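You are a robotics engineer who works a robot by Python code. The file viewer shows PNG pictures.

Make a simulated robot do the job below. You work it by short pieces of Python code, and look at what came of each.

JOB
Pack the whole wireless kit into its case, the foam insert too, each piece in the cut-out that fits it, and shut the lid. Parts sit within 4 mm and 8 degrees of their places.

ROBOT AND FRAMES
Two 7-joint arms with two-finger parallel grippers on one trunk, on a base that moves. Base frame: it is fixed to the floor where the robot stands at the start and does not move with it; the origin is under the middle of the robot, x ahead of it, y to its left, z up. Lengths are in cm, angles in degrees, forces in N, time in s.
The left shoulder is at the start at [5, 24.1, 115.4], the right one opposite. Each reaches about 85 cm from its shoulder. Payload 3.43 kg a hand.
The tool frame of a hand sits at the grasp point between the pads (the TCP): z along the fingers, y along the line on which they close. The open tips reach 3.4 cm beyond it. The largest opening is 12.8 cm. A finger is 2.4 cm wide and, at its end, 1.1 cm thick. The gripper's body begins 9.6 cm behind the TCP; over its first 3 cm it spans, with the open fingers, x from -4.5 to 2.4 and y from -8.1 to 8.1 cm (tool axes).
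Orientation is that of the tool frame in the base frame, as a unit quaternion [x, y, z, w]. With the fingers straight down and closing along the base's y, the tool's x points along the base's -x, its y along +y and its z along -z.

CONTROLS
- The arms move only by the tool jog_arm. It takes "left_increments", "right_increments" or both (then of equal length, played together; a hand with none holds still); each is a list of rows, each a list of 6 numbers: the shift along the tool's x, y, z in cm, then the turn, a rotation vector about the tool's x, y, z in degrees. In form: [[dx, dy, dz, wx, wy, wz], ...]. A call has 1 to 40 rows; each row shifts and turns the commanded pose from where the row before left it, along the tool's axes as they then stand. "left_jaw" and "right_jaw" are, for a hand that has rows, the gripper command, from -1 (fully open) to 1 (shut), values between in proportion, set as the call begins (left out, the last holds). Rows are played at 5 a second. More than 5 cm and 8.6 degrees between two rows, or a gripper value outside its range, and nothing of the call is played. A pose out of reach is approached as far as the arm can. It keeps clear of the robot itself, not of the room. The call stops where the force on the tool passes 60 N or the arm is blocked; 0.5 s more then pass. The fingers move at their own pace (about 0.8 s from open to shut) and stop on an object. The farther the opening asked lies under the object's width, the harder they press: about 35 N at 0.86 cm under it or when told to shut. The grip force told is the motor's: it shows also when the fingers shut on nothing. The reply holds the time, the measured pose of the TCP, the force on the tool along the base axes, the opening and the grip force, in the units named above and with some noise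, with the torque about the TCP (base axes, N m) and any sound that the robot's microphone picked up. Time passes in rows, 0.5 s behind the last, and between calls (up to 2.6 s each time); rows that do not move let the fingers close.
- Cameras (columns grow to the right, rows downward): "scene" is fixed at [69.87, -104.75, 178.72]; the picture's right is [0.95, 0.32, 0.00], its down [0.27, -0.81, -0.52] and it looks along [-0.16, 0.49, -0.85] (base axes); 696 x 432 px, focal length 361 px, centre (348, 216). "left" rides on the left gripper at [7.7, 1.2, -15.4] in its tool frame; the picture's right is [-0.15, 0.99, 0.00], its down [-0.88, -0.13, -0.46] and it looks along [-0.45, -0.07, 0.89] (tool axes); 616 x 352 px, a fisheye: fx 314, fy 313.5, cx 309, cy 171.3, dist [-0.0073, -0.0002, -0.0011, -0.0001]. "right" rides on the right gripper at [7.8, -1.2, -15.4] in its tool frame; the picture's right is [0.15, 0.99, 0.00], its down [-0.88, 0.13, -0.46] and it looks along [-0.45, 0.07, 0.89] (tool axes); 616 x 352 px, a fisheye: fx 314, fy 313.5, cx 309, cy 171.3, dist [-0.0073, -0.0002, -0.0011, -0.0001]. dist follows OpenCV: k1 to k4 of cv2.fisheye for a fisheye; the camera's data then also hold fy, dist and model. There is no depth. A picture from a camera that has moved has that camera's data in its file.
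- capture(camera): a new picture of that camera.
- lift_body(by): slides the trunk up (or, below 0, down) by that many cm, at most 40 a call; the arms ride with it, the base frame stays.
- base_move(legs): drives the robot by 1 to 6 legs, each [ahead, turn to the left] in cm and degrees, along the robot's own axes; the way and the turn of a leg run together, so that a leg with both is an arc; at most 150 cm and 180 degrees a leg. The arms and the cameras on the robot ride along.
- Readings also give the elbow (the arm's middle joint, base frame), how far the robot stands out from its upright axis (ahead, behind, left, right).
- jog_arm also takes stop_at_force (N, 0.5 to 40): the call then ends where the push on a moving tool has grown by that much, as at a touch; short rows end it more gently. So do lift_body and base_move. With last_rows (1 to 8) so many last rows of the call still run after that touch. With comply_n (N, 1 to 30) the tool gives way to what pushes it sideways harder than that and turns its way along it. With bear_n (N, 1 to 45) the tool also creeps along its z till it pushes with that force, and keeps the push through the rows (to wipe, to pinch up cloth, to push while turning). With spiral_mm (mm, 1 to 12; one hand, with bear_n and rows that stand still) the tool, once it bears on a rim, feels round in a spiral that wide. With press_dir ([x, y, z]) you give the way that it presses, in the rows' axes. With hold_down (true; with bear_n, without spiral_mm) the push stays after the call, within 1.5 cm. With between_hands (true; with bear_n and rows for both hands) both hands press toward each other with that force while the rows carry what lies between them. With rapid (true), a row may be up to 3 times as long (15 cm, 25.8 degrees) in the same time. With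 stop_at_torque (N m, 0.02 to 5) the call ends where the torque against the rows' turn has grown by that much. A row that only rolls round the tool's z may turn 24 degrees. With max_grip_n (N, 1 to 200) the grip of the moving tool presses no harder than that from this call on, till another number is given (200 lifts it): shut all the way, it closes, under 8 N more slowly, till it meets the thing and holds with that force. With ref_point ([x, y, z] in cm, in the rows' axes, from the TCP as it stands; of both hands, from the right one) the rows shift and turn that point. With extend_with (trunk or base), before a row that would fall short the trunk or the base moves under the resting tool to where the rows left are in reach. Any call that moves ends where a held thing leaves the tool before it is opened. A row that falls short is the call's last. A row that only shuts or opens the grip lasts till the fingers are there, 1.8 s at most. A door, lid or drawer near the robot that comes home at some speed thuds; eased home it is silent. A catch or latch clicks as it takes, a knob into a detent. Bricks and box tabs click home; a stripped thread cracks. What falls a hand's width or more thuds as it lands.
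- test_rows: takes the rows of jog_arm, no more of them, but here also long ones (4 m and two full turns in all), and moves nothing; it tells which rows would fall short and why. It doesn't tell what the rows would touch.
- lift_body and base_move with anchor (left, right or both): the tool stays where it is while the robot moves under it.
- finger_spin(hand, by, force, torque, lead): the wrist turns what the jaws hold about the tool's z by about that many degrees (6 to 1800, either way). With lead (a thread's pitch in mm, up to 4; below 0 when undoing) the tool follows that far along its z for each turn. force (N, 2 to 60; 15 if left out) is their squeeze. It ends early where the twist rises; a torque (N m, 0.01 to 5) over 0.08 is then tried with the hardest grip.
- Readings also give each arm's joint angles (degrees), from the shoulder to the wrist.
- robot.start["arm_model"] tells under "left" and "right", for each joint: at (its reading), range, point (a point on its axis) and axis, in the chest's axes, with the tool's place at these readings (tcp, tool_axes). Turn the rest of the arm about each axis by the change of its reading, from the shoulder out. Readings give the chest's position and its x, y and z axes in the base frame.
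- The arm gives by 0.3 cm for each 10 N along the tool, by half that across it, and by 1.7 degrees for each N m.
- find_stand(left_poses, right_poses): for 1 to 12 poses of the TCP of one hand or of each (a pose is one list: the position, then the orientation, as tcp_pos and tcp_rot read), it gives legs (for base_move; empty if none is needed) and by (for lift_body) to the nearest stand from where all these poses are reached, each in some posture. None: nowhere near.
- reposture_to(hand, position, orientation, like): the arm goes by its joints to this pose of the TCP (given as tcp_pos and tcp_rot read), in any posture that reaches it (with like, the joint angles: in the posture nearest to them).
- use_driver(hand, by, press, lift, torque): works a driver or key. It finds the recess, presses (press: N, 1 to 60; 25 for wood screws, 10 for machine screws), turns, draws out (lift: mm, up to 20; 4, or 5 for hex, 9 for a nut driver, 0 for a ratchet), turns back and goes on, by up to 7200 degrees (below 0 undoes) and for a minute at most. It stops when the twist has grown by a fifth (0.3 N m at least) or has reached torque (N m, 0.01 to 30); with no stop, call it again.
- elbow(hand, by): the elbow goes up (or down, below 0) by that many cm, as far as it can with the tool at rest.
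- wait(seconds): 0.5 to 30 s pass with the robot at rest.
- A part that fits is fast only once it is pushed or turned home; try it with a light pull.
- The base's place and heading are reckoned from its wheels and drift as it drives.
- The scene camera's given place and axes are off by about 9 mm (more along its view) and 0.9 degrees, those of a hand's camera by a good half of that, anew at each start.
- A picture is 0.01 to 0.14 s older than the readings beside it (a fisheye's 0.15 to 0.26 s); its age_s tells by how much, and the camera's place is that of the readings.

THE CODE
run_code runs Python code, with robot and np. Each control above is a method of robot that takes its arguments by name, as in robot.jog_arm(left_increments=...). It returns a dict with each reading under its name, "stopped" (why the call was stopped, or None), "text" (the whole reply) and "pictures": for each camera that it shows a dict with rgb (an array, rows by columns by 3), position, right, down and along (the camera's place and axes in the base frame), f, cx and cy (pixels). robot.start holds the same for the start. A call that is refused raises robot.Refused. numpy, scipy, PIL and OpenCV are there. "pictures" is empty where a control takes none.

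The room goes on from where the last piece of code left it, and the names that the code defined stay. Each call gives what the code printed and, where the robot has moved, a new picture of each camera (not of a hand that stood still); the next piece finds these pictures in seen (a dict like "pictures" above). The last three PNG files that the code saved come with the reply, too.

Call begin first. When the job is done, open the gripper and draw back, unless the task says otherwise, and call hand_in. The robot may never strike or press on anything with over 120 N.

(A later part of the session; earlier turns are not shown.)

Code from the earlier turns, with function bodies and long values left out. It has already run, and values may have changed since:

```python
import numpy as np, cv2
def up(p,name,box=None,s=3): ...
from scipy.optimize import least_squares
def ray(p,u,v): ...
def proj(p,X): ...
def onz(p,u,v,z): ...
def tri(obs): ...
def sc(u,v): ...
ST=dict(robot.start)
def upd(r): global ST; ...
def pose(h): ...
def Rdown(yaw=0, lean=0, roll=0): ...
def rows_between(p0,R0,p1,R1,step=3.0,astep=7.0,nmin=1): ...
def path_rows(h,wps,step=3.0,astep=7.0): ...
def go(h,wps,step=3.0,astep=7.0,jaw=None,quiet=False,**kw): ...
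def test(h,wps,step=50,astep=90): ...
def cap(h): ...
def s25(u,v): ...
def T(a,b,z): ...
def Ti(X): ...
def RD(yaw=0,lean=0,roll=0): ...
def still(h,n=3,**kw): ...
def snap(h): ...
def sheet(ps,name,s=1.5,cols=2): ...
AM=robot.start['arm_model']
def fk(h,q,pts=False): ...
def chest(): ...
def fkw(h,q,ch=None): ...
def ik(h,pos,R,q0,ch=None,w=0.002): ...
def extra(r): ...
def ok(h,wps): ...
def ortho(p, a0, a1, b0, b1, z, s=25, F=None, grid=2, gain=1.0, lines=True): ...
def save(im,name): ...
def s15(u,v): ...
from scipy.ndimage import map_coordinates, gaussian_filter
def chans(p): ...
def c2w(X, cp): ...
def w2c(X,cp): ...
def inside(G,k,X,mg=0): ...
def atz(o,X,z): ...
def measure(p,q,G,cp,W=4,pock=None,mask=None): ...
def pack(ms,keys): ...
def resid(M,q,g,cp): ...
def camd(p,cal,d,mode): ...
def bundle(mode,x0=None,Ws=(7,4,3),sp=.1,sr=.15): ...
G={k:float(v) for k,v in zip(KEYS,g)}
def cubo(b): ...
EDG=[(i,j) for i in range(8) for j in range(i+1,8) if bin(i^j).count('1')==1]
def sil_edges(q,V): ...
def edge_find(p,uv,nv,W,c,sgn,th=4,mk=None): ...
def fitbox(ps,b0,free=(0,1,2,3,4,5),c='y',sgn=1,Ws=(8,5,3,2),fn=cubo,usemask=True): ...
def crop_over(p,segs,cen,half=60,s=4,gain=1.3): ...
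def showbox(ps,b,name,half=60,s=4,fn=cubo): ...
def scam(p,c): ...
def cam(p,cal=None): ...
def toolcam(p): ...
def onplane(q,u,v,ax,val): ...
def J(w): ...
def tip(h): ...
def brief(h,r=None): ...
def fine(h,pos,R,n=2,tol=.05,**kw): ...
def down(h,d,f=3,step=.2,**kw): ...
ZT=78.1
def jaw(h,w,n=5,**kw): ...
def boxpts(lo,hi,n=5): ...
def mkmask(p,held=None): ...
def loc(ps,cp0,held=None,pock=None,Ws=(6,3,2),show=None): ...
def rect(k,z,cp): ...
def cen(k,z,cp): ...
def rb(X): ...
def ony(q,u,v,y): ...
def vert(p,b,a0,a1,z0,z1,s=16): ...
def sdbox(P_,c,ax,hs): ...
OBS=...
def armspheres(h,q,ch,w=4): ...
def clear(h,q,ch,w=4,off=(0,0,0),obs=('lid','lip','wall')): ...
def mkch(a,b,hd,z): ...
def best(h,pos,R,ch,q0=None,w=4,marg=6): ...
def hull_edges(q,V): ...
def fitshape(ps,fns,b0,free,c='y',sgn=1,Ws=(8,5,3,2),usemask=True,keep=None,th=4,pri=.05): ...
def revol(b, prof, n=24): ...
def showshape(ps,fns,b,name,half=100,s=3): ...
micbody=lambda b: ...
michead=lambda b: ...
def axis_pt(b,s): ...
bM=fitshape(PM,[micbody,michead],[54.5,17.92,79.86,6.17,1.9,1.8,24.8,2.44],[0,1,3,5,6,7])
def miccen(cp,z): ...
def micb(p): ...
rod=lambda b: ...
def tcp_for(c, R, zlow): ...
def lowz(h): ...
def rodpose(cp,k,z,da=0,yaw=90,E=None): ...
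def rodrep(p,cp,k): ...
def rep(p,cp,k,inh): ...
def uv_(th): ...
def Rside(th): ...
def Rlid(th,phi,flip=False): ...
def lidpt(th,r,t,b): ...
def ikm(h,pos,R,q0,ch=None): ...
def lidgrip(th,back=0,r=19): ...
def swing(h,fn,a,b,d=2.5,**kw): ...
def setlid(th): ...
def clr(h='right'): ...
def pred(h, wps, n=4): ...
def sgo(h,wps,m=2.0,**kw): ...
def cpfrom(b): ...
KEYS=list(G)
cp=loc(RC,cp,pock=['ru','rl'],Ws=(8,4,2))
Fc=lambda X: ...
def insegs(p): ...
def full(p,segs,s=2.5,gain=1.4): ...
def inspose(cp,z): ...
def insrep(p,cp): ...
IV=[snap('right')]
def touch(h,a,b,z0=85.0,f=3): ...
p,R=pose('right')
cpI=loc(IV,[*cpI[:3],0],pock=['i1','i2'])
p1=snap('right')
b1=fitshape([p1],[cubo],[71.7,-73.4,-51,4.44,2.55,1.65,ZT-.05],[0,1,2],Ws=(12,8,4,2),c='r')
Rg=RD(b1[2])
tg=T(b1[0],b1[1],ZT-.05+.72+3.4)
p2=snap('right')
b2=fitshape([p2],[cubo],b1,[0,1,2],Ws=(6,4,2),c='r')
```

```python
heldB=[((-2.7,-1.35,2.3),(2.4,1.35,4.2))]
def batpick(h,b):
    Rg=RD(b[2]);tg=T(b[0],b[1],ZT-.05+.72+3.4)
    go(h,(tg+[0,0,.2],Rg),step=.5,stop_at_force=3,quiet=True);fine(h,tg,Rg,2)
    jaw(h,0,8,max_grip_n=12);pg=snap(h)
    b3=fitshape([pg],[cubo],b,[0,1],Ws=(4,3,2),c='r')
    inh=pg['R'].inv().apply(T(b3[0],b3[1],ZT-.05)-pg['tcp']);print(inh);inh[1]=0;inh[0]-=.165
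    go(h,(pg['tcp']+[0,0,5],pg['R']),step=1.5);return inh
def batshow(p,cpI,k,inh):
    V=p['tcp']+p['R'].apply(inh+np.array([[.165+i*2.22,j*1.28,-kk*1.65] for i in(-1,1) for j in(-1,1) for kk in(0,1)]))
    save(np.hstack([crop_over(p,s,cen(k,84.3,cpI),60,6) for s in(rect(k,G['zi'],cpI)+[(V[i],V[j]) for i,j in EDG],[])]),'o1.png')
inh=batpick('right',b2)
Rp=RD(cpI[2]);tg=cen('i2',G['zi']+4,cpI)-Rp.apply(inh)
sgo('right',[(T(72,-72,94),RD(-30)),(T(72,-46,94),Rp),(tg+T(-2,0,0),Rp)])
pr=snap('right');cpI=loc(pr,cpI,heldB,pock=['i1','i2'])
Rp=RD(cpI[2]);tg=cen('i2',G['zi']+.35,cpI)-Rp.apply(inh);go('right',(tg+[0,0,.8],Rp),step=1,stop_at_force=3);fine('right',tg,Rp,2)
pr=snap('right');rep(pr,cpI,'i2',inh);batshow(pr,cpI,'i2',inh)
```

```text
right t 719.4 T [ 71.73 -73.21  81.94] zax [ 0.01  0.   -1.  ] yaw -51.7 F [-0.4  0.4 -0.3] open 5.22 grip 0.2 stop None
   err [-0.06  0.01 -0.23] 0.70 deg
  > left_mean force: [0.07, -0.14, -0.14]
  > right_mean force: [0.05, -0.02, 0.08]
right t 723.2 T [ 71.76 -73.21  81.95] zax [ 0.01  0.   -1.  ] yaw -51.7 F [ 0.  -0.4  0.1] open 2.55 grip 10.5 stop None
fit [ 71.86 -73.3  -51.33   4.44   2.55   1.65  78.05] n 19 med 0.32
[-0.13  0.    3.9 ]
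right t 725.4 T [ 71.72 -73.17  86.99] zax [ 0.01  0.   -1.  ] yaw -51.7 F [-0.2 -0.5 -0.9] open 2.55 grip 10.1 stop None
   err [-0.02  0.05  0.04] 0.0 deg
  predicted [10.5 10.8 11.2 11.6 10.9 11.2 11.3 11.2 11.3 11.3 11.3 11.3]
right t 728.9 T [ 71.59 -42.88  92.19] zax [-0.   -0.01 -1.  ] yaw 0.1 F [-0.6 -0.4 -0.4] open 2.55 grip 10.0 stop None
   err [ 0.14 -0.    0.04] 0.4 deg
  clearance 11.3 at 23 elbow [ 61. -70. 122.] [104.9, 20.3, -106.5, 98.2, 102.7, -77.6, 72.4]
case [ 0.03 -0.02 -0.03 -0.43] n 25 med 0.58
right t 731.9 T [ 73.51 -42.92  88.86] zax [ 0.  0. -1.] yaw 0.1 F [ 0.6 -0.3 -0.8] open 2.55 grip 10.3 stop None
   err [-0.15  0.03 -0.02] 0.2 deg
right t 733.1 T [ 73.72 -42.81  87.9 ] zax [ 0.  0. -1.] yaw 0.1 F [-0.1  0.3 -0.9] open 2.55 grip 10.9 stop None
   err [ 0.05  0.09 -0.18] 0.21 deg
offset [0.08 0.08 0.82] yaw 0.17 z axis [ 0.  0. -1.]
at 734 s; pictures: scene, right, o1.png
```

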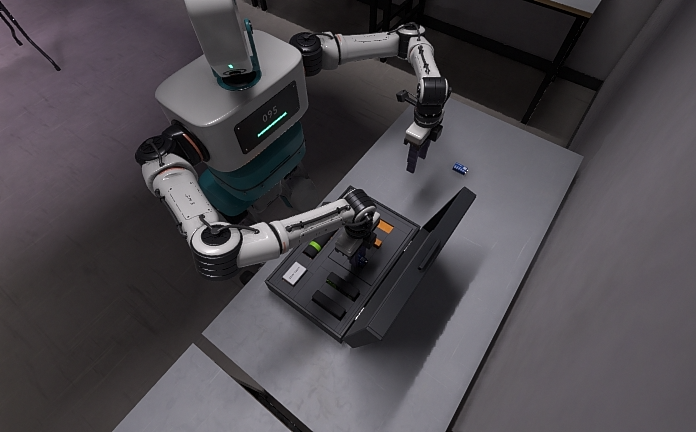

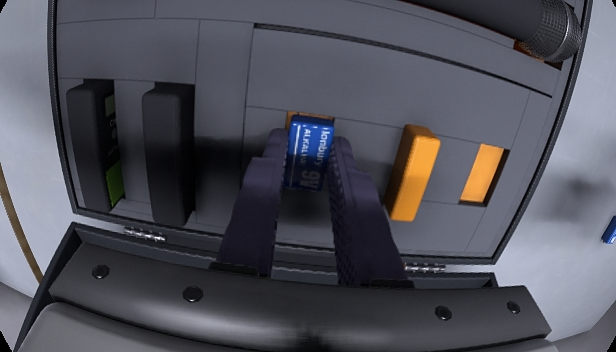

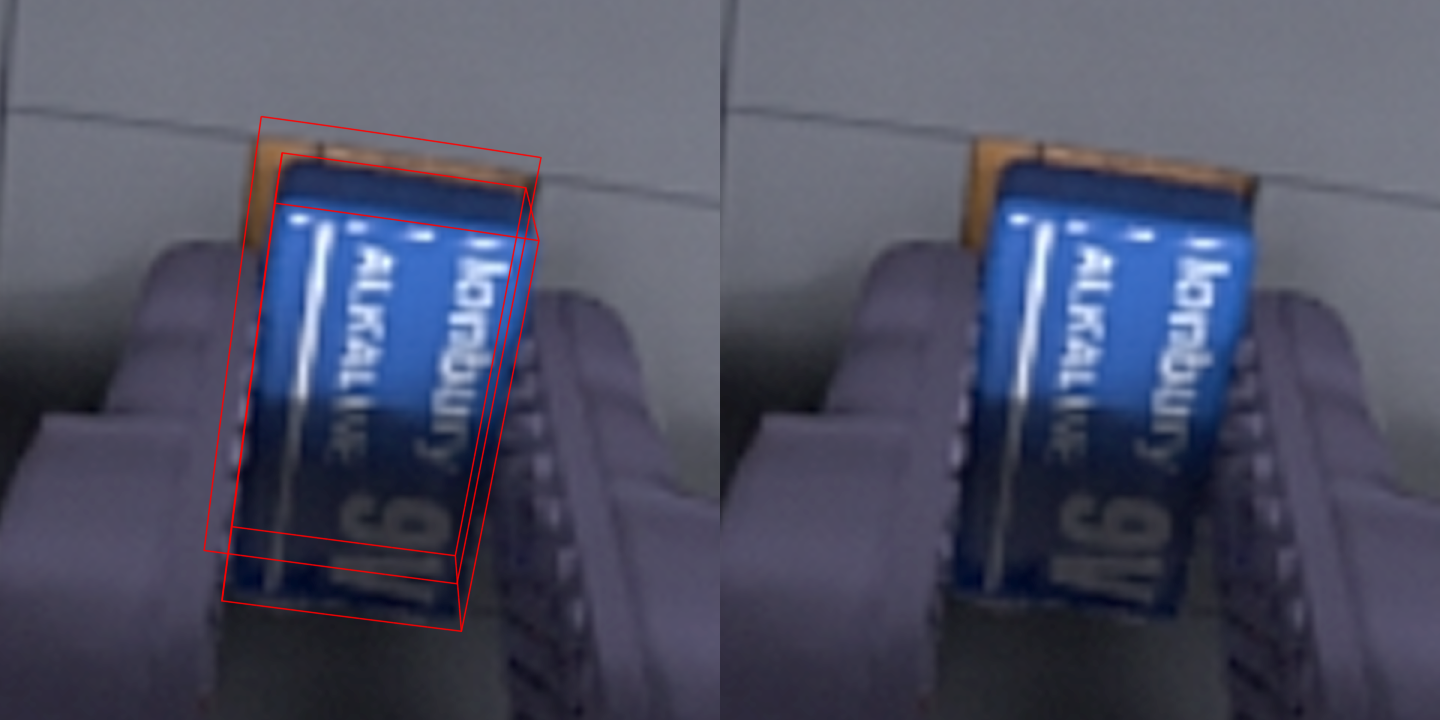

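```python
def loc(ps,cp0,held=None,pock=None,Ws=(6,3,2),fixz=False):
    cp=np.array(cp0,float);gv=np.array([G[k] for k in KEYS]);z0=cp[3];y0=cp[2]
    if isinstance(ps,dict):ps=[ps]
    for W in Ws:
        Ms=[(cam(p),pack(measure(p,cam(p),G,cp,W,pock,mkmask(p,held)),KEYS)) for p in ps]
        s=least_squares(lambda c:np.concatenate([resid(M,q,gv,c) for q,M in Ms]+[[(c[3]-z0)*(300 if fixz else 3),(c[2]-y0)*(3 if fixz else 0)]]),cp,loss='soft_l1',f_scale=.4);cp=s.x
    print('case',cp,'n',len(s.fun),'med %.2f'%np.median(np.abs(s.fun)));return cp
cpI=loc(pr,[-.15,-.05,.2,0],heldB,pock=['i1','i2'],fixz=True);rep(pr,cpI,'i2',inh)
p,R=pose('right');go('right',(p+T(-.03,-.12,0),R),quiet=True)
r=down('right',.7,3,.07)
pr=snap('right');rep(pr,cpI,'i2',inh);print(lowz('right'))
jaw('right',3.6,5);p,R=pose('right');go('right',(p+[0,0,6],R),step=1.5)
go('right',(T(81-4,-42,93),RD(0,-15)))
pr=snap('right');c=Ti(cen('i2',G['i2_z'],cpI));V=cubo([c[0]-.165,c[1],cpI[2],4.44,2.55,1.65,83.7])
save(np.hstack([crop_over(pr,s,cen('i2',84.3,cpI),50,7) for s in([(V[i],V[j]) for i,j in EDG if i&1 and j&1],[])]),'o1.png')
```

```text
case [ 0.03 -0.1   0.2  -0.  ] n 23 med 0.11
offset [0.08 0.15 0.4 ] yaw -0.06 z axis [ 0.  0. -1.]
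  > stopped in row 8 (right hand): the force on the tool changed by as much as was asked; the commanded pose now lies on the row's line, as far along as the tool got
right t 736.8 T [ 73.68 -42.91  87.71] zax [-0.  0. -1.] yaw -0.1 F [-0.2  0.6 -0.6] open 2.55 grip 10.6 stop stopped in row 8 (right hand): the force on the tool changed by as much as was asked; the commanded pose now lies on the row's line, as far along as the tool got
   err [-0.1  -0.02  0.53] 0.3 deg
offset [0.02 0.08 0.18] yaw -0.31 z axis [ 0.  0. -1.]
84.30083519915802
  > left_mean force: [-0.25, -0.05, -0.11]
  > right_mean force: [-0.09, -0.21, 0.16]
right t 739.1 T [ 73.67 -42.91  87.71] zax [ 0.  0. -1.] yaw -0.1 F [-0.4 -0.2  0.7] open 3.56 grip 0.2 stop None
right t 740.4 T [ 73.77 -42.84  93.85] zax [ 0.  0. -1.] yaw -0.1 F [0.2 0.9 0. ] open 3.56 grip 0.1 stop None
   err [0.11 0.04 0.14] 0.0 deg
right t 741.4 T [ 77.   -41.99  92.77] zax [-0.27  0.   -0.96] yaw -0.2 F [ 0.6 -0.2  0.1] open 3.56 grip 0.0 stop None
   err [ 0.    0.01 -0.23] 0.6 deg
at 742 s; pictures: scene, right, o1.png
```

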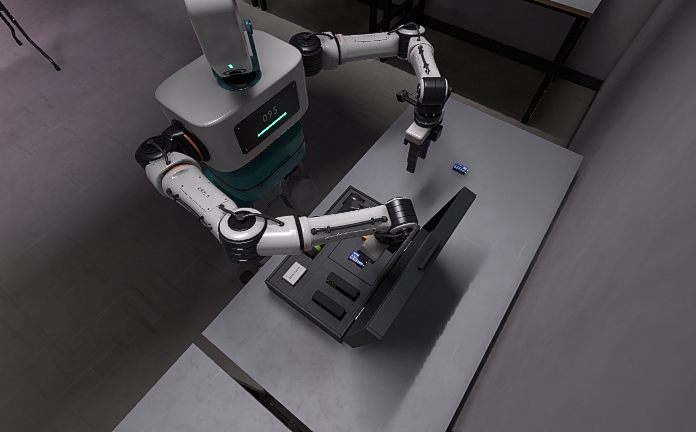

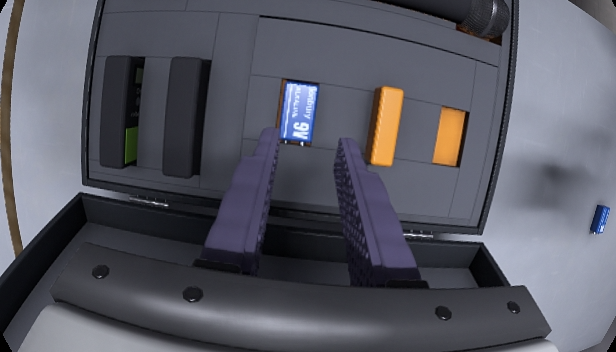

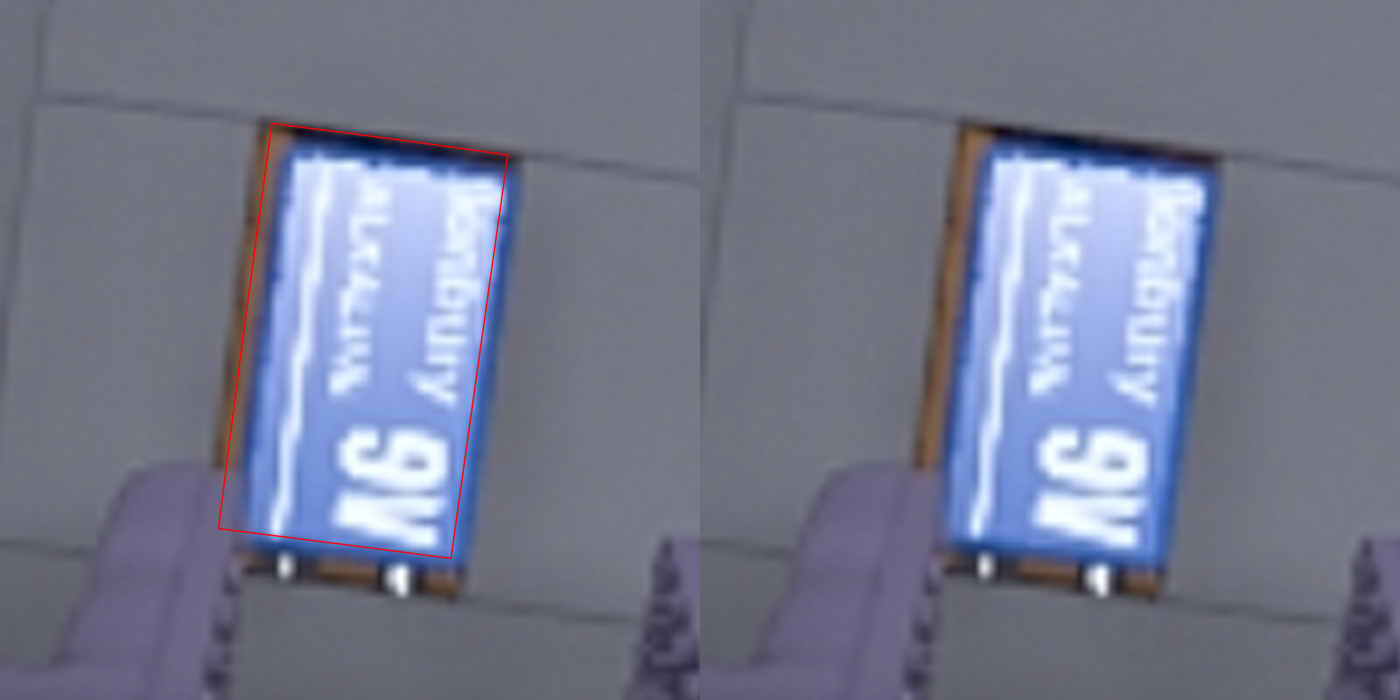

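```python
go('right',[(T(72,-42,95),RD(0)),(T(64,-76,98),RD(0))])
go('left',[(T(81.3,8,88),RD(0))],jaw=J(5.2),max_grip_n=12)
p1=snap('left')
b1=fitshape([p1],[cubo],[81.2,7.9,0,4.44,2.55,1.65,ZT-.05],[0,1,2],Ws=(12,8,4,2),c='r')
Rg=RD(b1[2]);tg=T(b1[0],b1[1],ZT-.05+.72+3.4)
go('left',(tg+[0,0,1.6],Rg),step=1,stop_at_force=3)
p2=snap('left');b2=fitshape([p2],[cubo],b1,[0,1,2],Ws=(6,4,2),c='r')
showbox([p1,p2],b2,'o1.png',60,6)
```

```text
right t 745.8 T [ 64.   -76.17  98.24] zax [-0.  0. -1.] yaw -0.1 F [-0.5 -0.6  0.6] open 3.56 grip 0.0 stop None
   err [-0.05 -0.16  0.24] 0.2 deg
left t 747.8 T [81.47  7.97 88.03] zax [ 0. -0. -1.] yaw 0.0 F [-0.1 -0.3  0.7] open 5.2 grip 0.1 stop None
   err [ 0.16 -0.08  0.03] 0.1 deg
fit [81.38  7.84 -0.01  4.44  2.55  1.65 78.05] n 36 med 0.28
left t 750.9 T [81.38  7.75 83.81] zax [-0. -0. -1.] yaw 0.1 F [-0.   0.4  0.4] open 5.2 grip 0.1 stop None
   err [-0.03 -0.08  0.04] 0.3 deg
fit [81.38  7.89 -0.11  4.44  2.55  1.65 78.05] n 37 med 0.32
at 752 s; pictures: scene, right, left, o1.png
```

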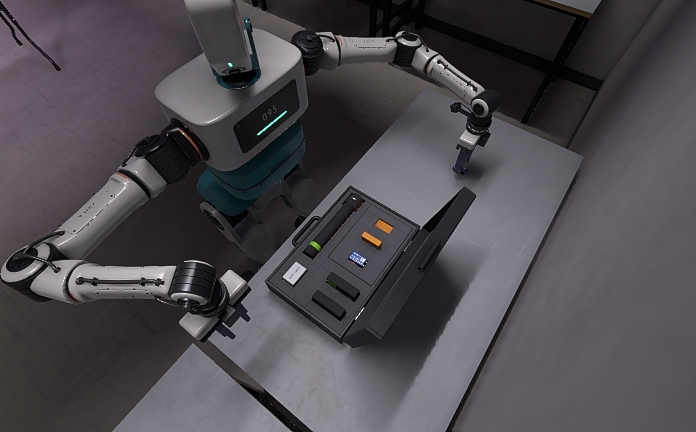

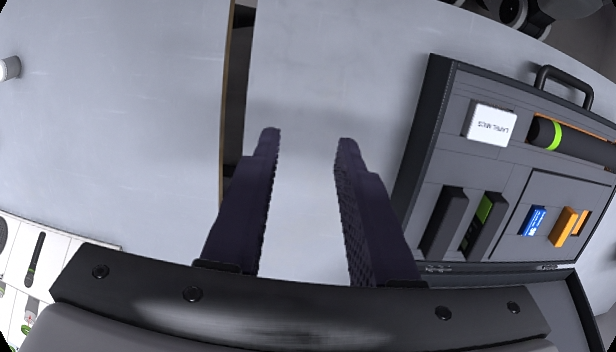

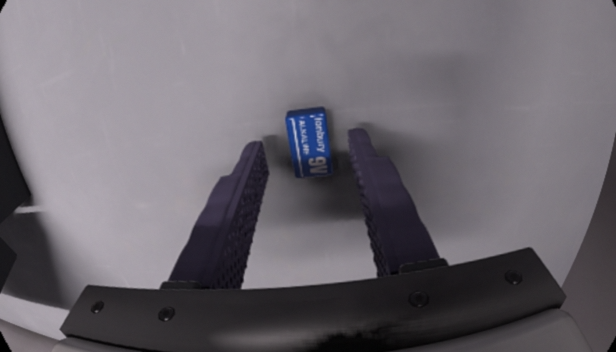

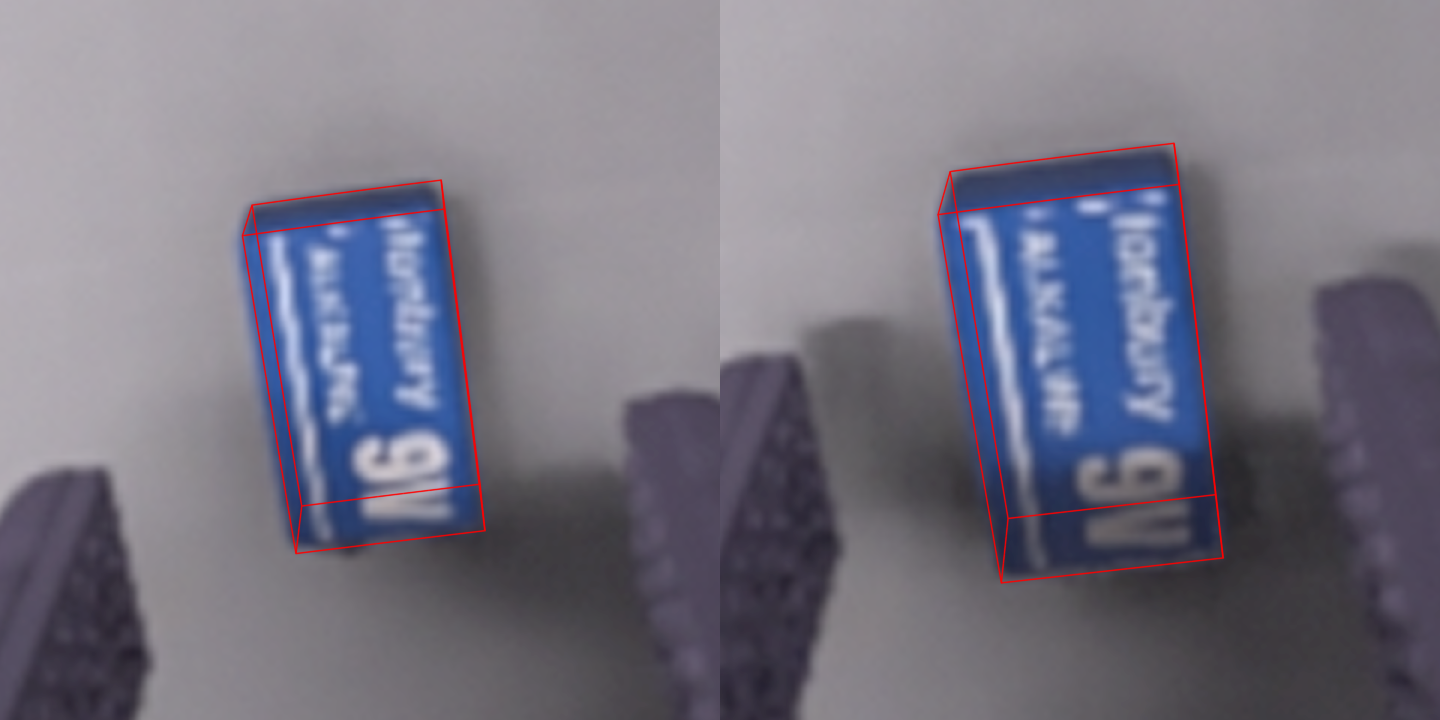

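```python
inh=batpick('left',b2)
cpI=np.array([-.1,-.08,.2,0])
Rp=RD(cpI[2]);tg=cen('i1',G['zi']+4,cpI)-Rp.apply(inh)
sgo('left',[(T(75,0,94),Rp),(T(72,-20,94),Rp),(tg+T(2,3,0),Rp)])
pl=snap('left');cpI=loc(pl,cpI,heldB,pock=['i1'],fixz=True)
Rp=RD(cpI[2]);tg=cen('i1',G['zi']+.45,cpI)-Rp.apply(inh);go('left',[(tg+[0,0,3],Rp)]);go('left',(tg+[0,0,.6],Rp),step=1,stop_at_force=3);fine('left',tg,Rp,2)
pl=snap('left');rep(pl,cpI,'i1',inh);batshow(pl,cpI,'i1',inh)
```

```text
left t 754.1 T [81.29  7.88 82.03] zax [ 0. -0. -1.] yaw -0.4 F [-0.4  0.2 -1. ] open 5.2 grip 0.0 stop None
   err [-0.09 -0.01 -0.14] 0.41 deg
  > left_mean force: [0.11, -0.05, -0.08]
  > right_mean force: [-0.03, -0.06, 0.09]
left t 757.9 T [81.28  7.88 82.01] zax [ 0. -0. -1.] yaw -0.3 F [0.3 0.1 0.4] open 2.56 grip 9.9 stop None
fit [81.39  7.9  -0.11  4.44  2.55  1.65 78.05] n 20 med 0.42
[-0.1   0.03  3.96]
left t 760.1 T [81.32  7.92 87.25] zax [ 0. -0. -1.] yaw -0.3 F [ 0.1 -0.5  0.4] open 2.56 grip 9.6 stop None
   err [0.05 0.03 0.24] 0.0 deg
  predicted [22.4 21.2 20.2 19.5 16.2 13.7 12.2 11.5 10.3  9.3  8.4  7.4]
left t 763.5 T [ 75.37 -26.25  92.02] zax [-0.  0. -1.] yaw 0.3 F [ 0.   0.3 -0.3] open 2.56 grip 9.3 stop None
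   err [-0.15  0.   -0.19] 0.2 deg
  clearance 7.4 at 23 elbow [ 62.   0. 111.] [81.4, 28.6, -77.2, 95.5, 83.3, -99.5, 67.7]
case [-0.04 -0.33  0.2  -0.  ] n 15 med 0.03
left t 765.3 T [ 73.69 -29.47  91.5 ] zax [ 0.    0.01 -1.  ] yaw 0.3 F [-0.4  0.3 -0.9] open 2.56 grip 10.0 stop None
   err [ 0.11 -0.05 -0.16] 0.4 deg
left t 766.6 T [ 73.65 -29.53  89.26] zax [ 0.  0. -1.] yaw 0.1 F [ 0.1 -0.1 -0.1] open 2.56 grip 9.2 stop None
   err [ 0.05 -0.09 -0.  ] 0.1 deg
left t 767.8 T [ 73.5  -29.46  88.67] zax [ 0.  0. -1.] yaw 0.1 F [-0.5 -0.4  0.4] open 2.56 grip 10.0 stop None
   err [-0.07 -0.    0.01] 0.06 deg
offset [-0.06 -0.01  0.94] yaw -0.06 z axis [ 0. -0. -1.]
at 769 s; pictures: scene, left, o1.png
```

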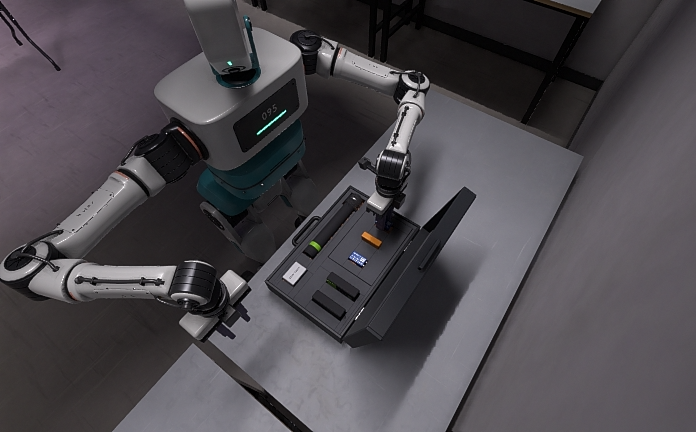

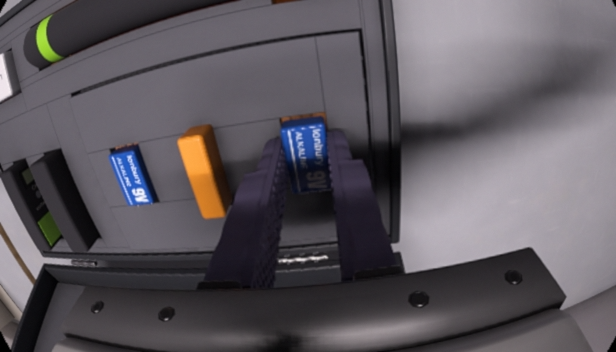

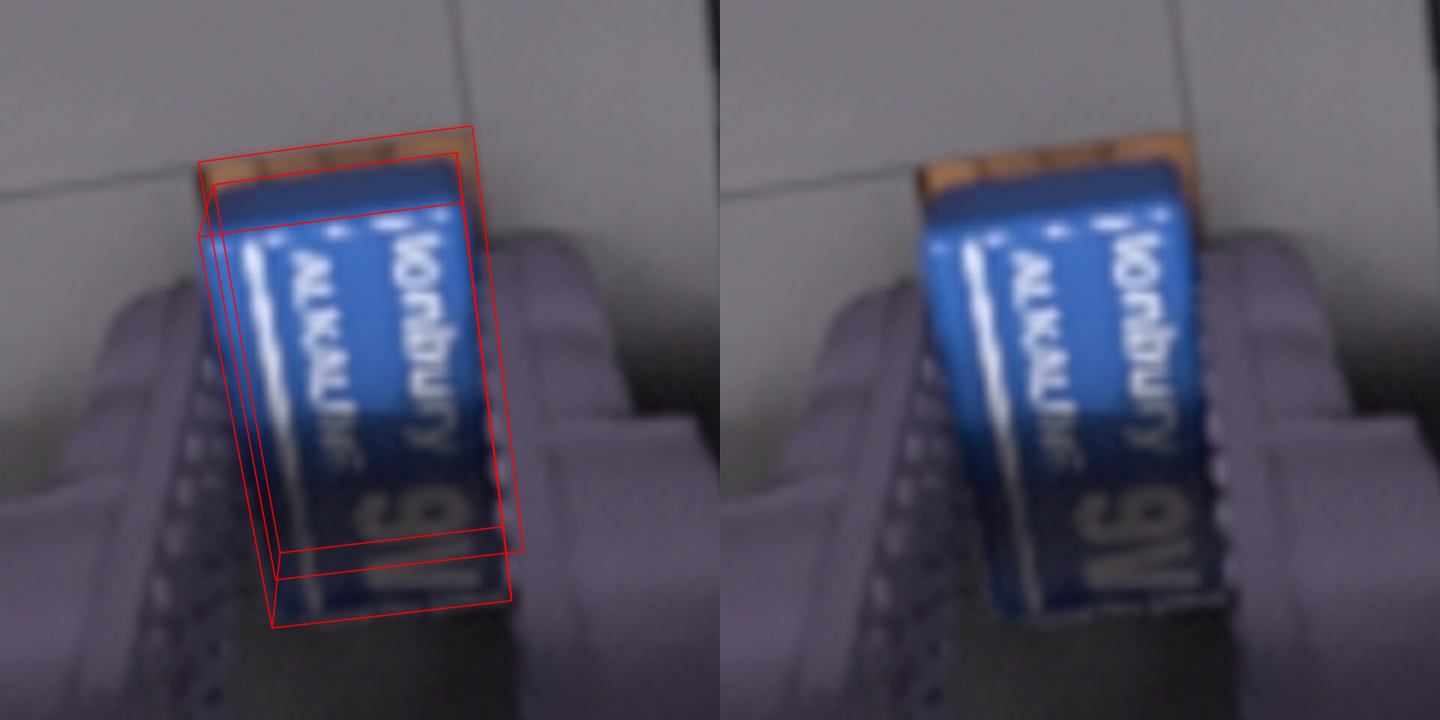

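```python
p,R=pose('left');r=go('left',(p+T(.04,0,-1.3),R),step=.09,stop_at_force=3)
pl=snap('left');rep(pl,cpI,'i1',inh);print(lowz('left'))
if w2c(pl['tcp']+pl['R'].apply(inh),cpI)[2]<G['zi']-.2:
    jaw('left',3.6,5);p,R=pose('left');go('left',(p+[0,0,7],R),step=1.5)
    go('left',(T(68,-2,100),RD(0)),jaw=-1)
    FV=[]
    for pos,R in[(T(67,-50,100),RD(0,-5)),(T(68,-31,97),RD(0,-5)),(T(70,-32,94),RD(-85,0))]:
        sgo('right',(pos,R),jaw=-1);FV.append(snap('right'))
    cp=loc(FV,cp,pock=['mb','mh'],fixz=True) if False else cp
    save(np.vstack([full(p,[],2.2)[:620] for p in FV]),'o1.png')
```

```text
> stopped in row 13 (left hand): the force on the tool changed by as much as was asked; the commanded pose now lies on the row's line, as far along as the tool got
left t 771.9 T [ 73.43 -29.39  87.87] zax [ 0. -0. -1.] yaw 0.1 F [-0.2  0.7  0.6] open 2.56 grip 10.0 stop stopped in row 13 (left hand): the force on the tool changed by as much as was asked; the commanded pose now lies on the row's line, as far along as the tool got
   err [-0.1   0.1   0.52] 0.0 deg
offset [-0.14  0.06  0.16] yaw -0.06 z axis [ 0. -0. -1.]
84.46612713465471
  > left_mean force: [0.05, 0.26, 0.22]
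  > right_mean force: [0.05, -0.12, -0.08]
left t 774.3 T [ 73.46 -29.42  87.87] zax [ 0. -0. -1.] yaw 0.1 F [-0.1 -0.3  0.5] open 3.57 grip 0.0 stop None
left t 775.7 T [ 73.42 -29.37  94.72] zax [ 0. -0. -1.] yaw 0.1 F [0.2 0.9 0.4] open 3.57 grip 0.1 stop None
   err [-0.02  0.06 -0.15] 0.0 deg
left t 778.1 T [ 68.02  -1.81 100.18] zax [ 0.  0. -1.] yaw 0.1 F [ 0.1 -0.2  0.4] open 12.82 grip 0.0 stop None
   err [0.08 0.18 0.18] 0.3 deg
  predicted [20.  18.2 17.3 16.5]
right t 780.3 T [ 66.88 -49.89  99.77] zax [-0.08 -0.   -1.  ] yaw -0.3 F [0.5 0.2 0. ] open 12.82 grip 0.0 stop None
   err [-0.08  0.14 -0.23] 0.5 deg
  clearance 16.5 at 23 elbow [ 56. -77. 125.] [112.9, 34.8, -102.7, 108.7, 112.5, -87.0, 68.9]
  predicted [16.1 15.7 15.2 14.8]
right t 783.1 T [ 68.02 -30.92  96.94] zax [-0.09 -0.   -1.  ] yaw 0.2 F [-0.6 -0.1 -0.4] open 12.82 grip 0.0 stop None
   err [ 0.05  0.07 -0.06] 0.4 deg
  clearance 14.6 at 23 elbow [ 62. -59. 124.] [107.1, 0.8, -100.7, 83.4, 113.6, -83.4, 76.8]
  predicted [13.1 10.2  8.   6.7]
right t 787.1 T [ 70.06 -32.25  94.14] zax [-0.   -0.01 -1.  ] yaw -84.8 F [-0.1 -0.3 -0.2] open 12.82 grip 0.2 stop None
   err [-0.02 -0.26  0.14] 0.5 deg
  clearance 6.7 at 41 elbow [ 61. -59. 128.] [114.3, -0.3, -113.7, 86.4, 117.6, -70.3, 159.7]
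at 788 s; pictures: scene, right, left, o1.png
```

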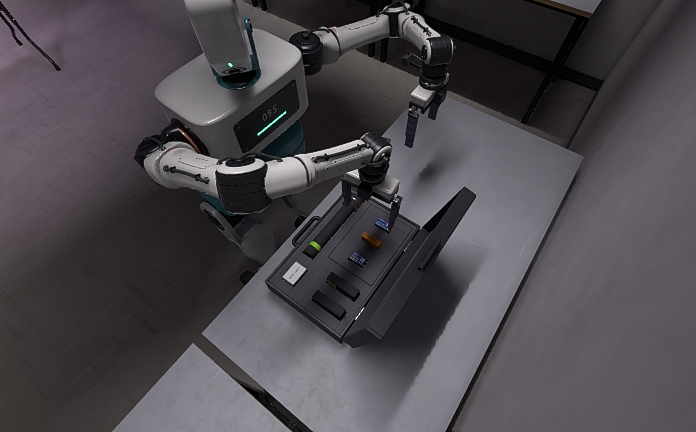

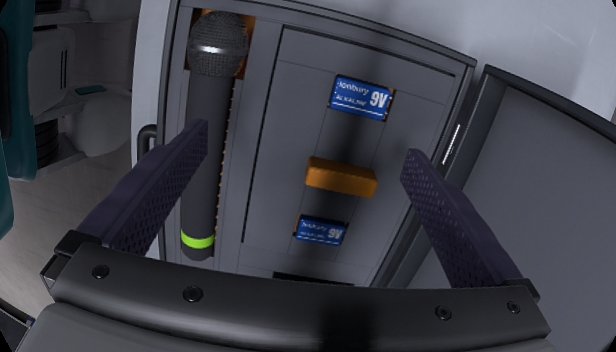

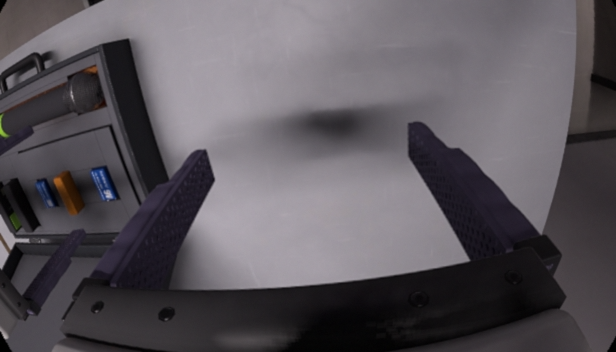

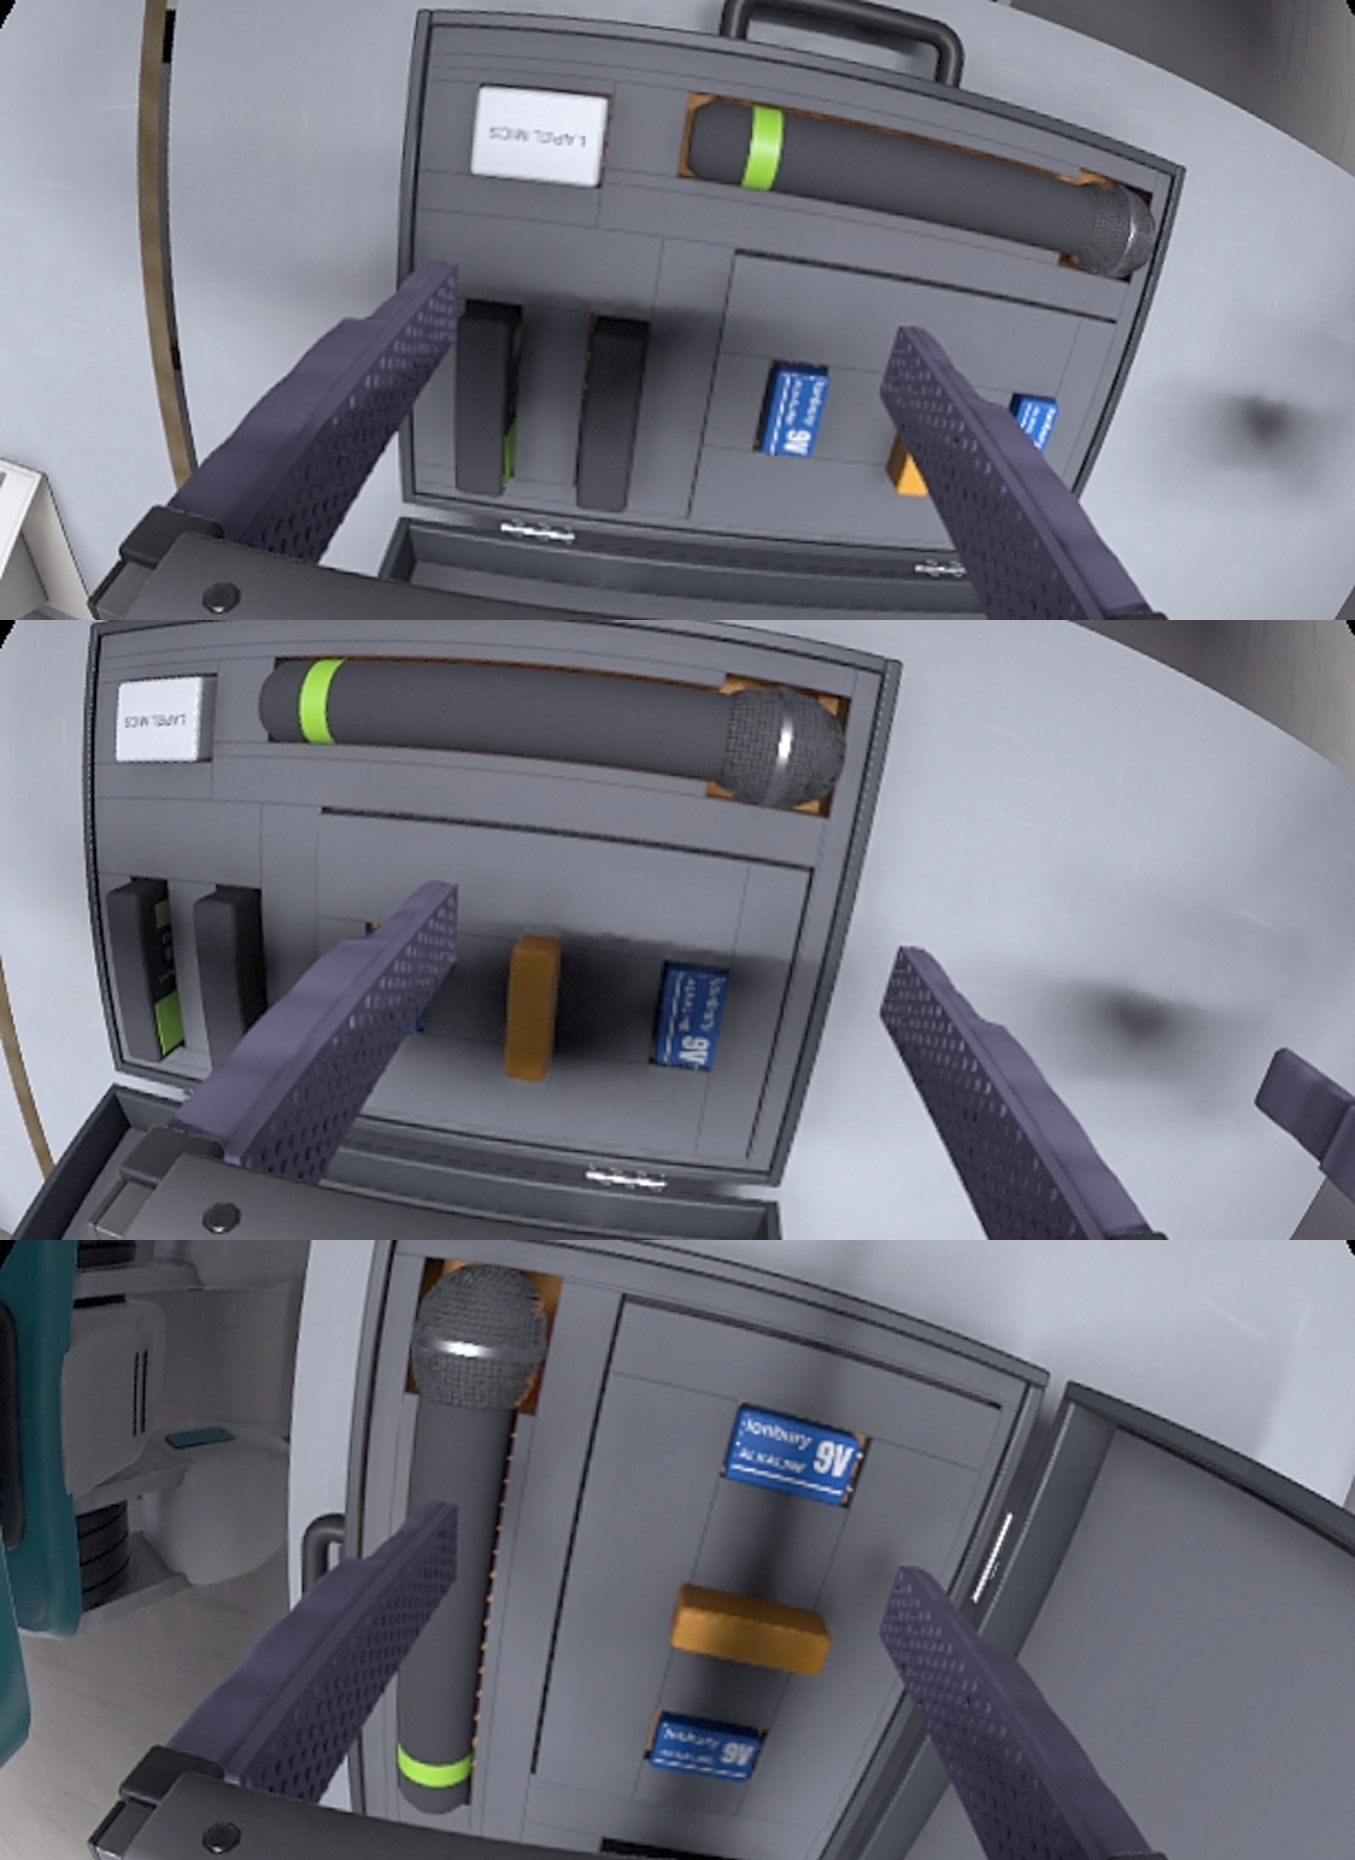

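```python
go('right',(T(68,-40,97),RD(0)));FV.append(snap('right'))
go('right',(T(70,-46,95),RD(80)));FV.append(snap('right'))
def offs(n,b,k,cp_,dz): x=w2c(T(b[0],b[1],b[6]),cp_);print(n,'offset',(x-[(G[k+'_a0']+G[k+'_a1'])/2+dz[0],(G[k+'_b0']+G[k+'_b1'])/2,G[k+'_z']+dz[1]]).round(2),'yaw %.1f'%b[2])
for p in FV: chans(p)['b']=gaussian_filter(p['rgb'][...,2].astype(float)-p['rgb'][...,0],.5)
out=[]
for k in('i1','i2'):
    c=Ti(cen(k,85.35,cp));b=fitshape(FV,[cubo],[c[0]-.16,c[1],0,4.4,2.55,.02,85.35],[0,1,2,6],c='b',sgn=-1,Ws=(3,2));offs(k,b,k,cp,(-.165,1.65));V=cubo(b)
    out.append(np.hstack([crop_over(p,[(V[i],V[j]) for i,j in EDG],V.mean(0),36,5) for p in FV]))
c=Ti(cen('ad',84.9,cp));b=fitshape(FV,[cubo],[c[0],c[1],90,5.7,3.9,.02,84.9],[0,1,2,6],sgn=-1,Ws=(3,2));offs('box',b,'ad',cp,(0,2.2))
t=Ti(c2w([61.58,G['mb_b0']+.28,G['mb_z']+1.81],cp));b=fitshape(FV,[micbody],[*t,90,0,*bM[5:]],[0,1,2,3,4],sgn=0,Ws=(2,2),keep=lambda X,uv,p:Ti(X)[1]<-32);print('mic',b[:3]-t,b[3:5])
save(np.vstack(out),'o1.png')
```

```text
right t 791.1 T [ 68.02 -40.02  97.04] zax [ 0. -0. -1.] yaw 0.0 F [-1.   0.1 -0.3] open 12.82 grip 0.0 stop None
   err [ 0.02 -0.02  0.04] 0.2 deg
right t 794.9 T [ 70.01 -45.87  95.06] zax [-0.    0.01 -1.  ] yaw 80.2 F [0.5 0.4 0.5] open 12.82 grip 0.1 stop None
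   err [0.05 0.12 0.06] 0.4 deg
fit [ 73.55 -29.37   0.13   4.4    2.55   0.02  85.29] n 89 med 0.36
i1 offset [-0.12 -0.09 -0.1 ] yaw 0.1
fit [ 73.86 -42.89   0.06   4.4    2.55   0.02  85.25] n 106 med 0.37
i2 offset [ 0.17  0.14 -0.03] yaw 0.1
fit [ 62.35 -56.51  90.34   5.7    3.9    0.02  84.95] n 116 med 0.37
box offset [0.02 0.21 0.12] yaw 90.3
fit [ 61.45 -50.17  83.94  90.34  -1.41   1.83  24.85   2.46] n 132 med 0.48
mic [-0.06 -0.09 -0.19] [90.34 -1.41]
at 796 s; pictures: scene, right, o1.png
```

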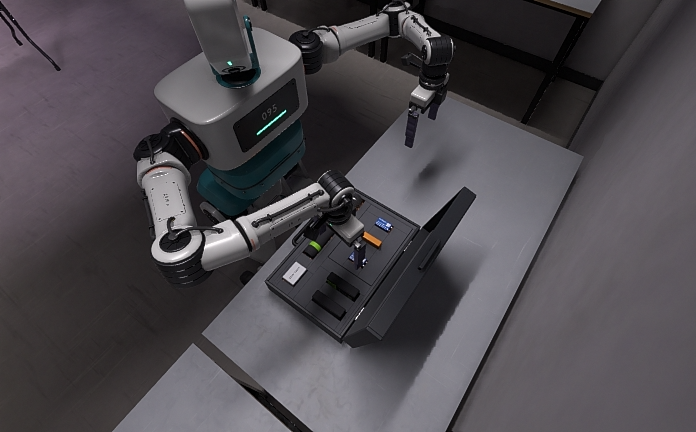

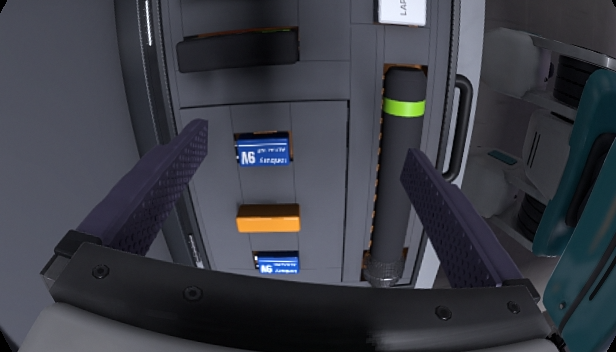

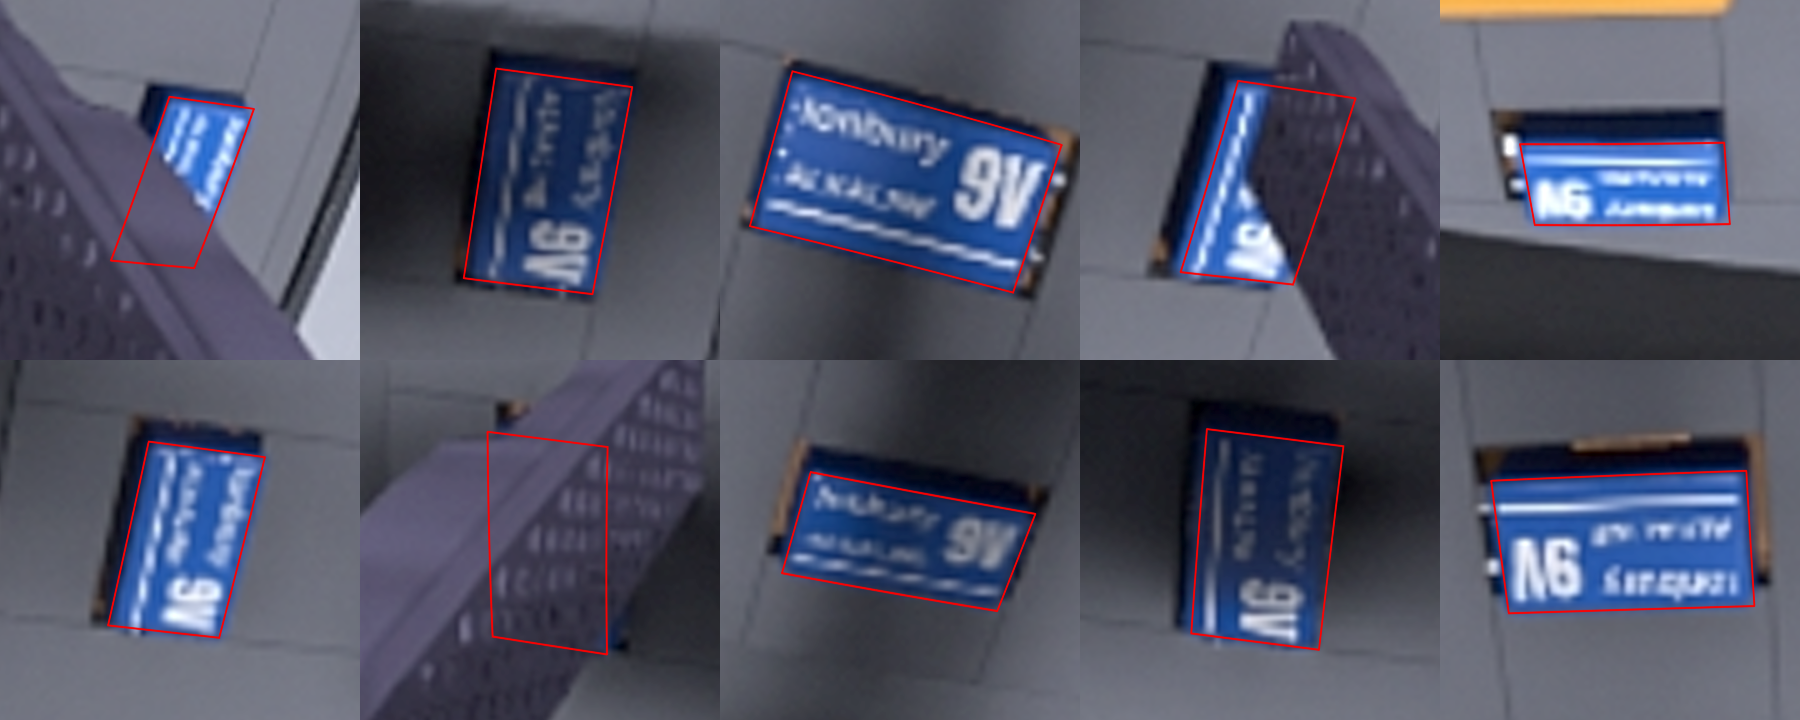

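```python
sc=cap('scene');save(full(sc,[],2.0),'sc.png')
pl=cap('left');pr=cap('right');save(np.vstack([pl['rgb'],pr['rgb']]),'h.png')
print(ST['text'])
print(AM['left']['range'],AM['right']['range'])
print(OBS)
```

```text
t: 795.9
left_tcp_pos: [64.3, -22.19, 100.16]
left_tcp_rot: [0.151, 0.989, 0.003, 0.003]
left_wrist_force: [0.2, 0.0, 0.3]
left_mean force: [0.05, -0.05, -0.1]
left_moment: [0.01, -0.01, 0.02]
left_opening: 12.82
left_grasp_force: 0.0
left_joint angles: [83.5, 72.9, -66.8, 114.8, 95.2, -106.2, 44.3]
left_elbow: [48.81, 2.19, 115.0]
right_tcp_pos: [52.98, -64.78, 95.05]
right_tcp_rot: [-0.518, 0.856, 0.001, 0.001]
right_wrist_force: [-0.7, 0.7, -0.2]
right_mean force: [-0.28, -0.01, -0.05]
right_moment: [-0.01, -0.01, 0.0]
right_opening: 12.82
right_grasp_force: 0.0
right_joint angles: [104.2, 28.0, -101.3, 104.8, 101.2, -82.4, -7.1]
right_elbow: [34.37, -88.31, 122.16]
trunk travel left (down, up): [-32.5, 7.6]
robot x, y, heading: [16.14, -42.67, -19.3]
stands out: [50.4, 28.0, 59.9, 43.0]
chest position: [15.97, -42.61, 115.69]
chest axes: [[0.9428, -0.3333, 0.0], [0.3333, 0.9428, 0.0], [0.0, 0.0, 1.0]]
[[-66.0, 170.0], [-23.0, 147.0], [-147.0, 147.0], [2.0, 144.0], [-164.0, 164.0], [-115.0, 115.0], [-172.0, 172.0]] [[-66.0, 170.0], [-23.0, 147.0], [-147.0, 147.0], [2.0, 144.0], [-164.0, 164.0], [-115.0, 115.0], [-172.0, 172.0]]
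{'lid': (array([ 88.17, -43.  ,  96.98]), array([[ 0.23,  0.  ,  0.97],
       [ 0.  ,  1.  ,  0.  ],
       [ 0.97,  0.  , -0.23]]), array([12.8 , 20.2 ,  1.75])), 'lip': (array([ 91.58, -43.  , 109.9 ]), array([[ 0.23,  0.  ,  0.97],
       [ 0.  ,  1.  ,  0.  ],
       [ 0.97,  0.  , -0.23]]), array([1. , 4.5, 1. ])), 'wall': (array([166.,   0., 100.]), array([[1., 0., 0.],
       [0., 1., 0.],
       [0., 0., 1.]]), array([ 50., 300., 200.])), 'case': (array([ 70. , -43. ,  81.5]), array([[1., 0., 0.],
       [0., 1., 0.],
       [0., 0., 1.]]), array([13.2, 20.3,  3. ]))}
at 796 s; pictures: sc.png, h.png
```

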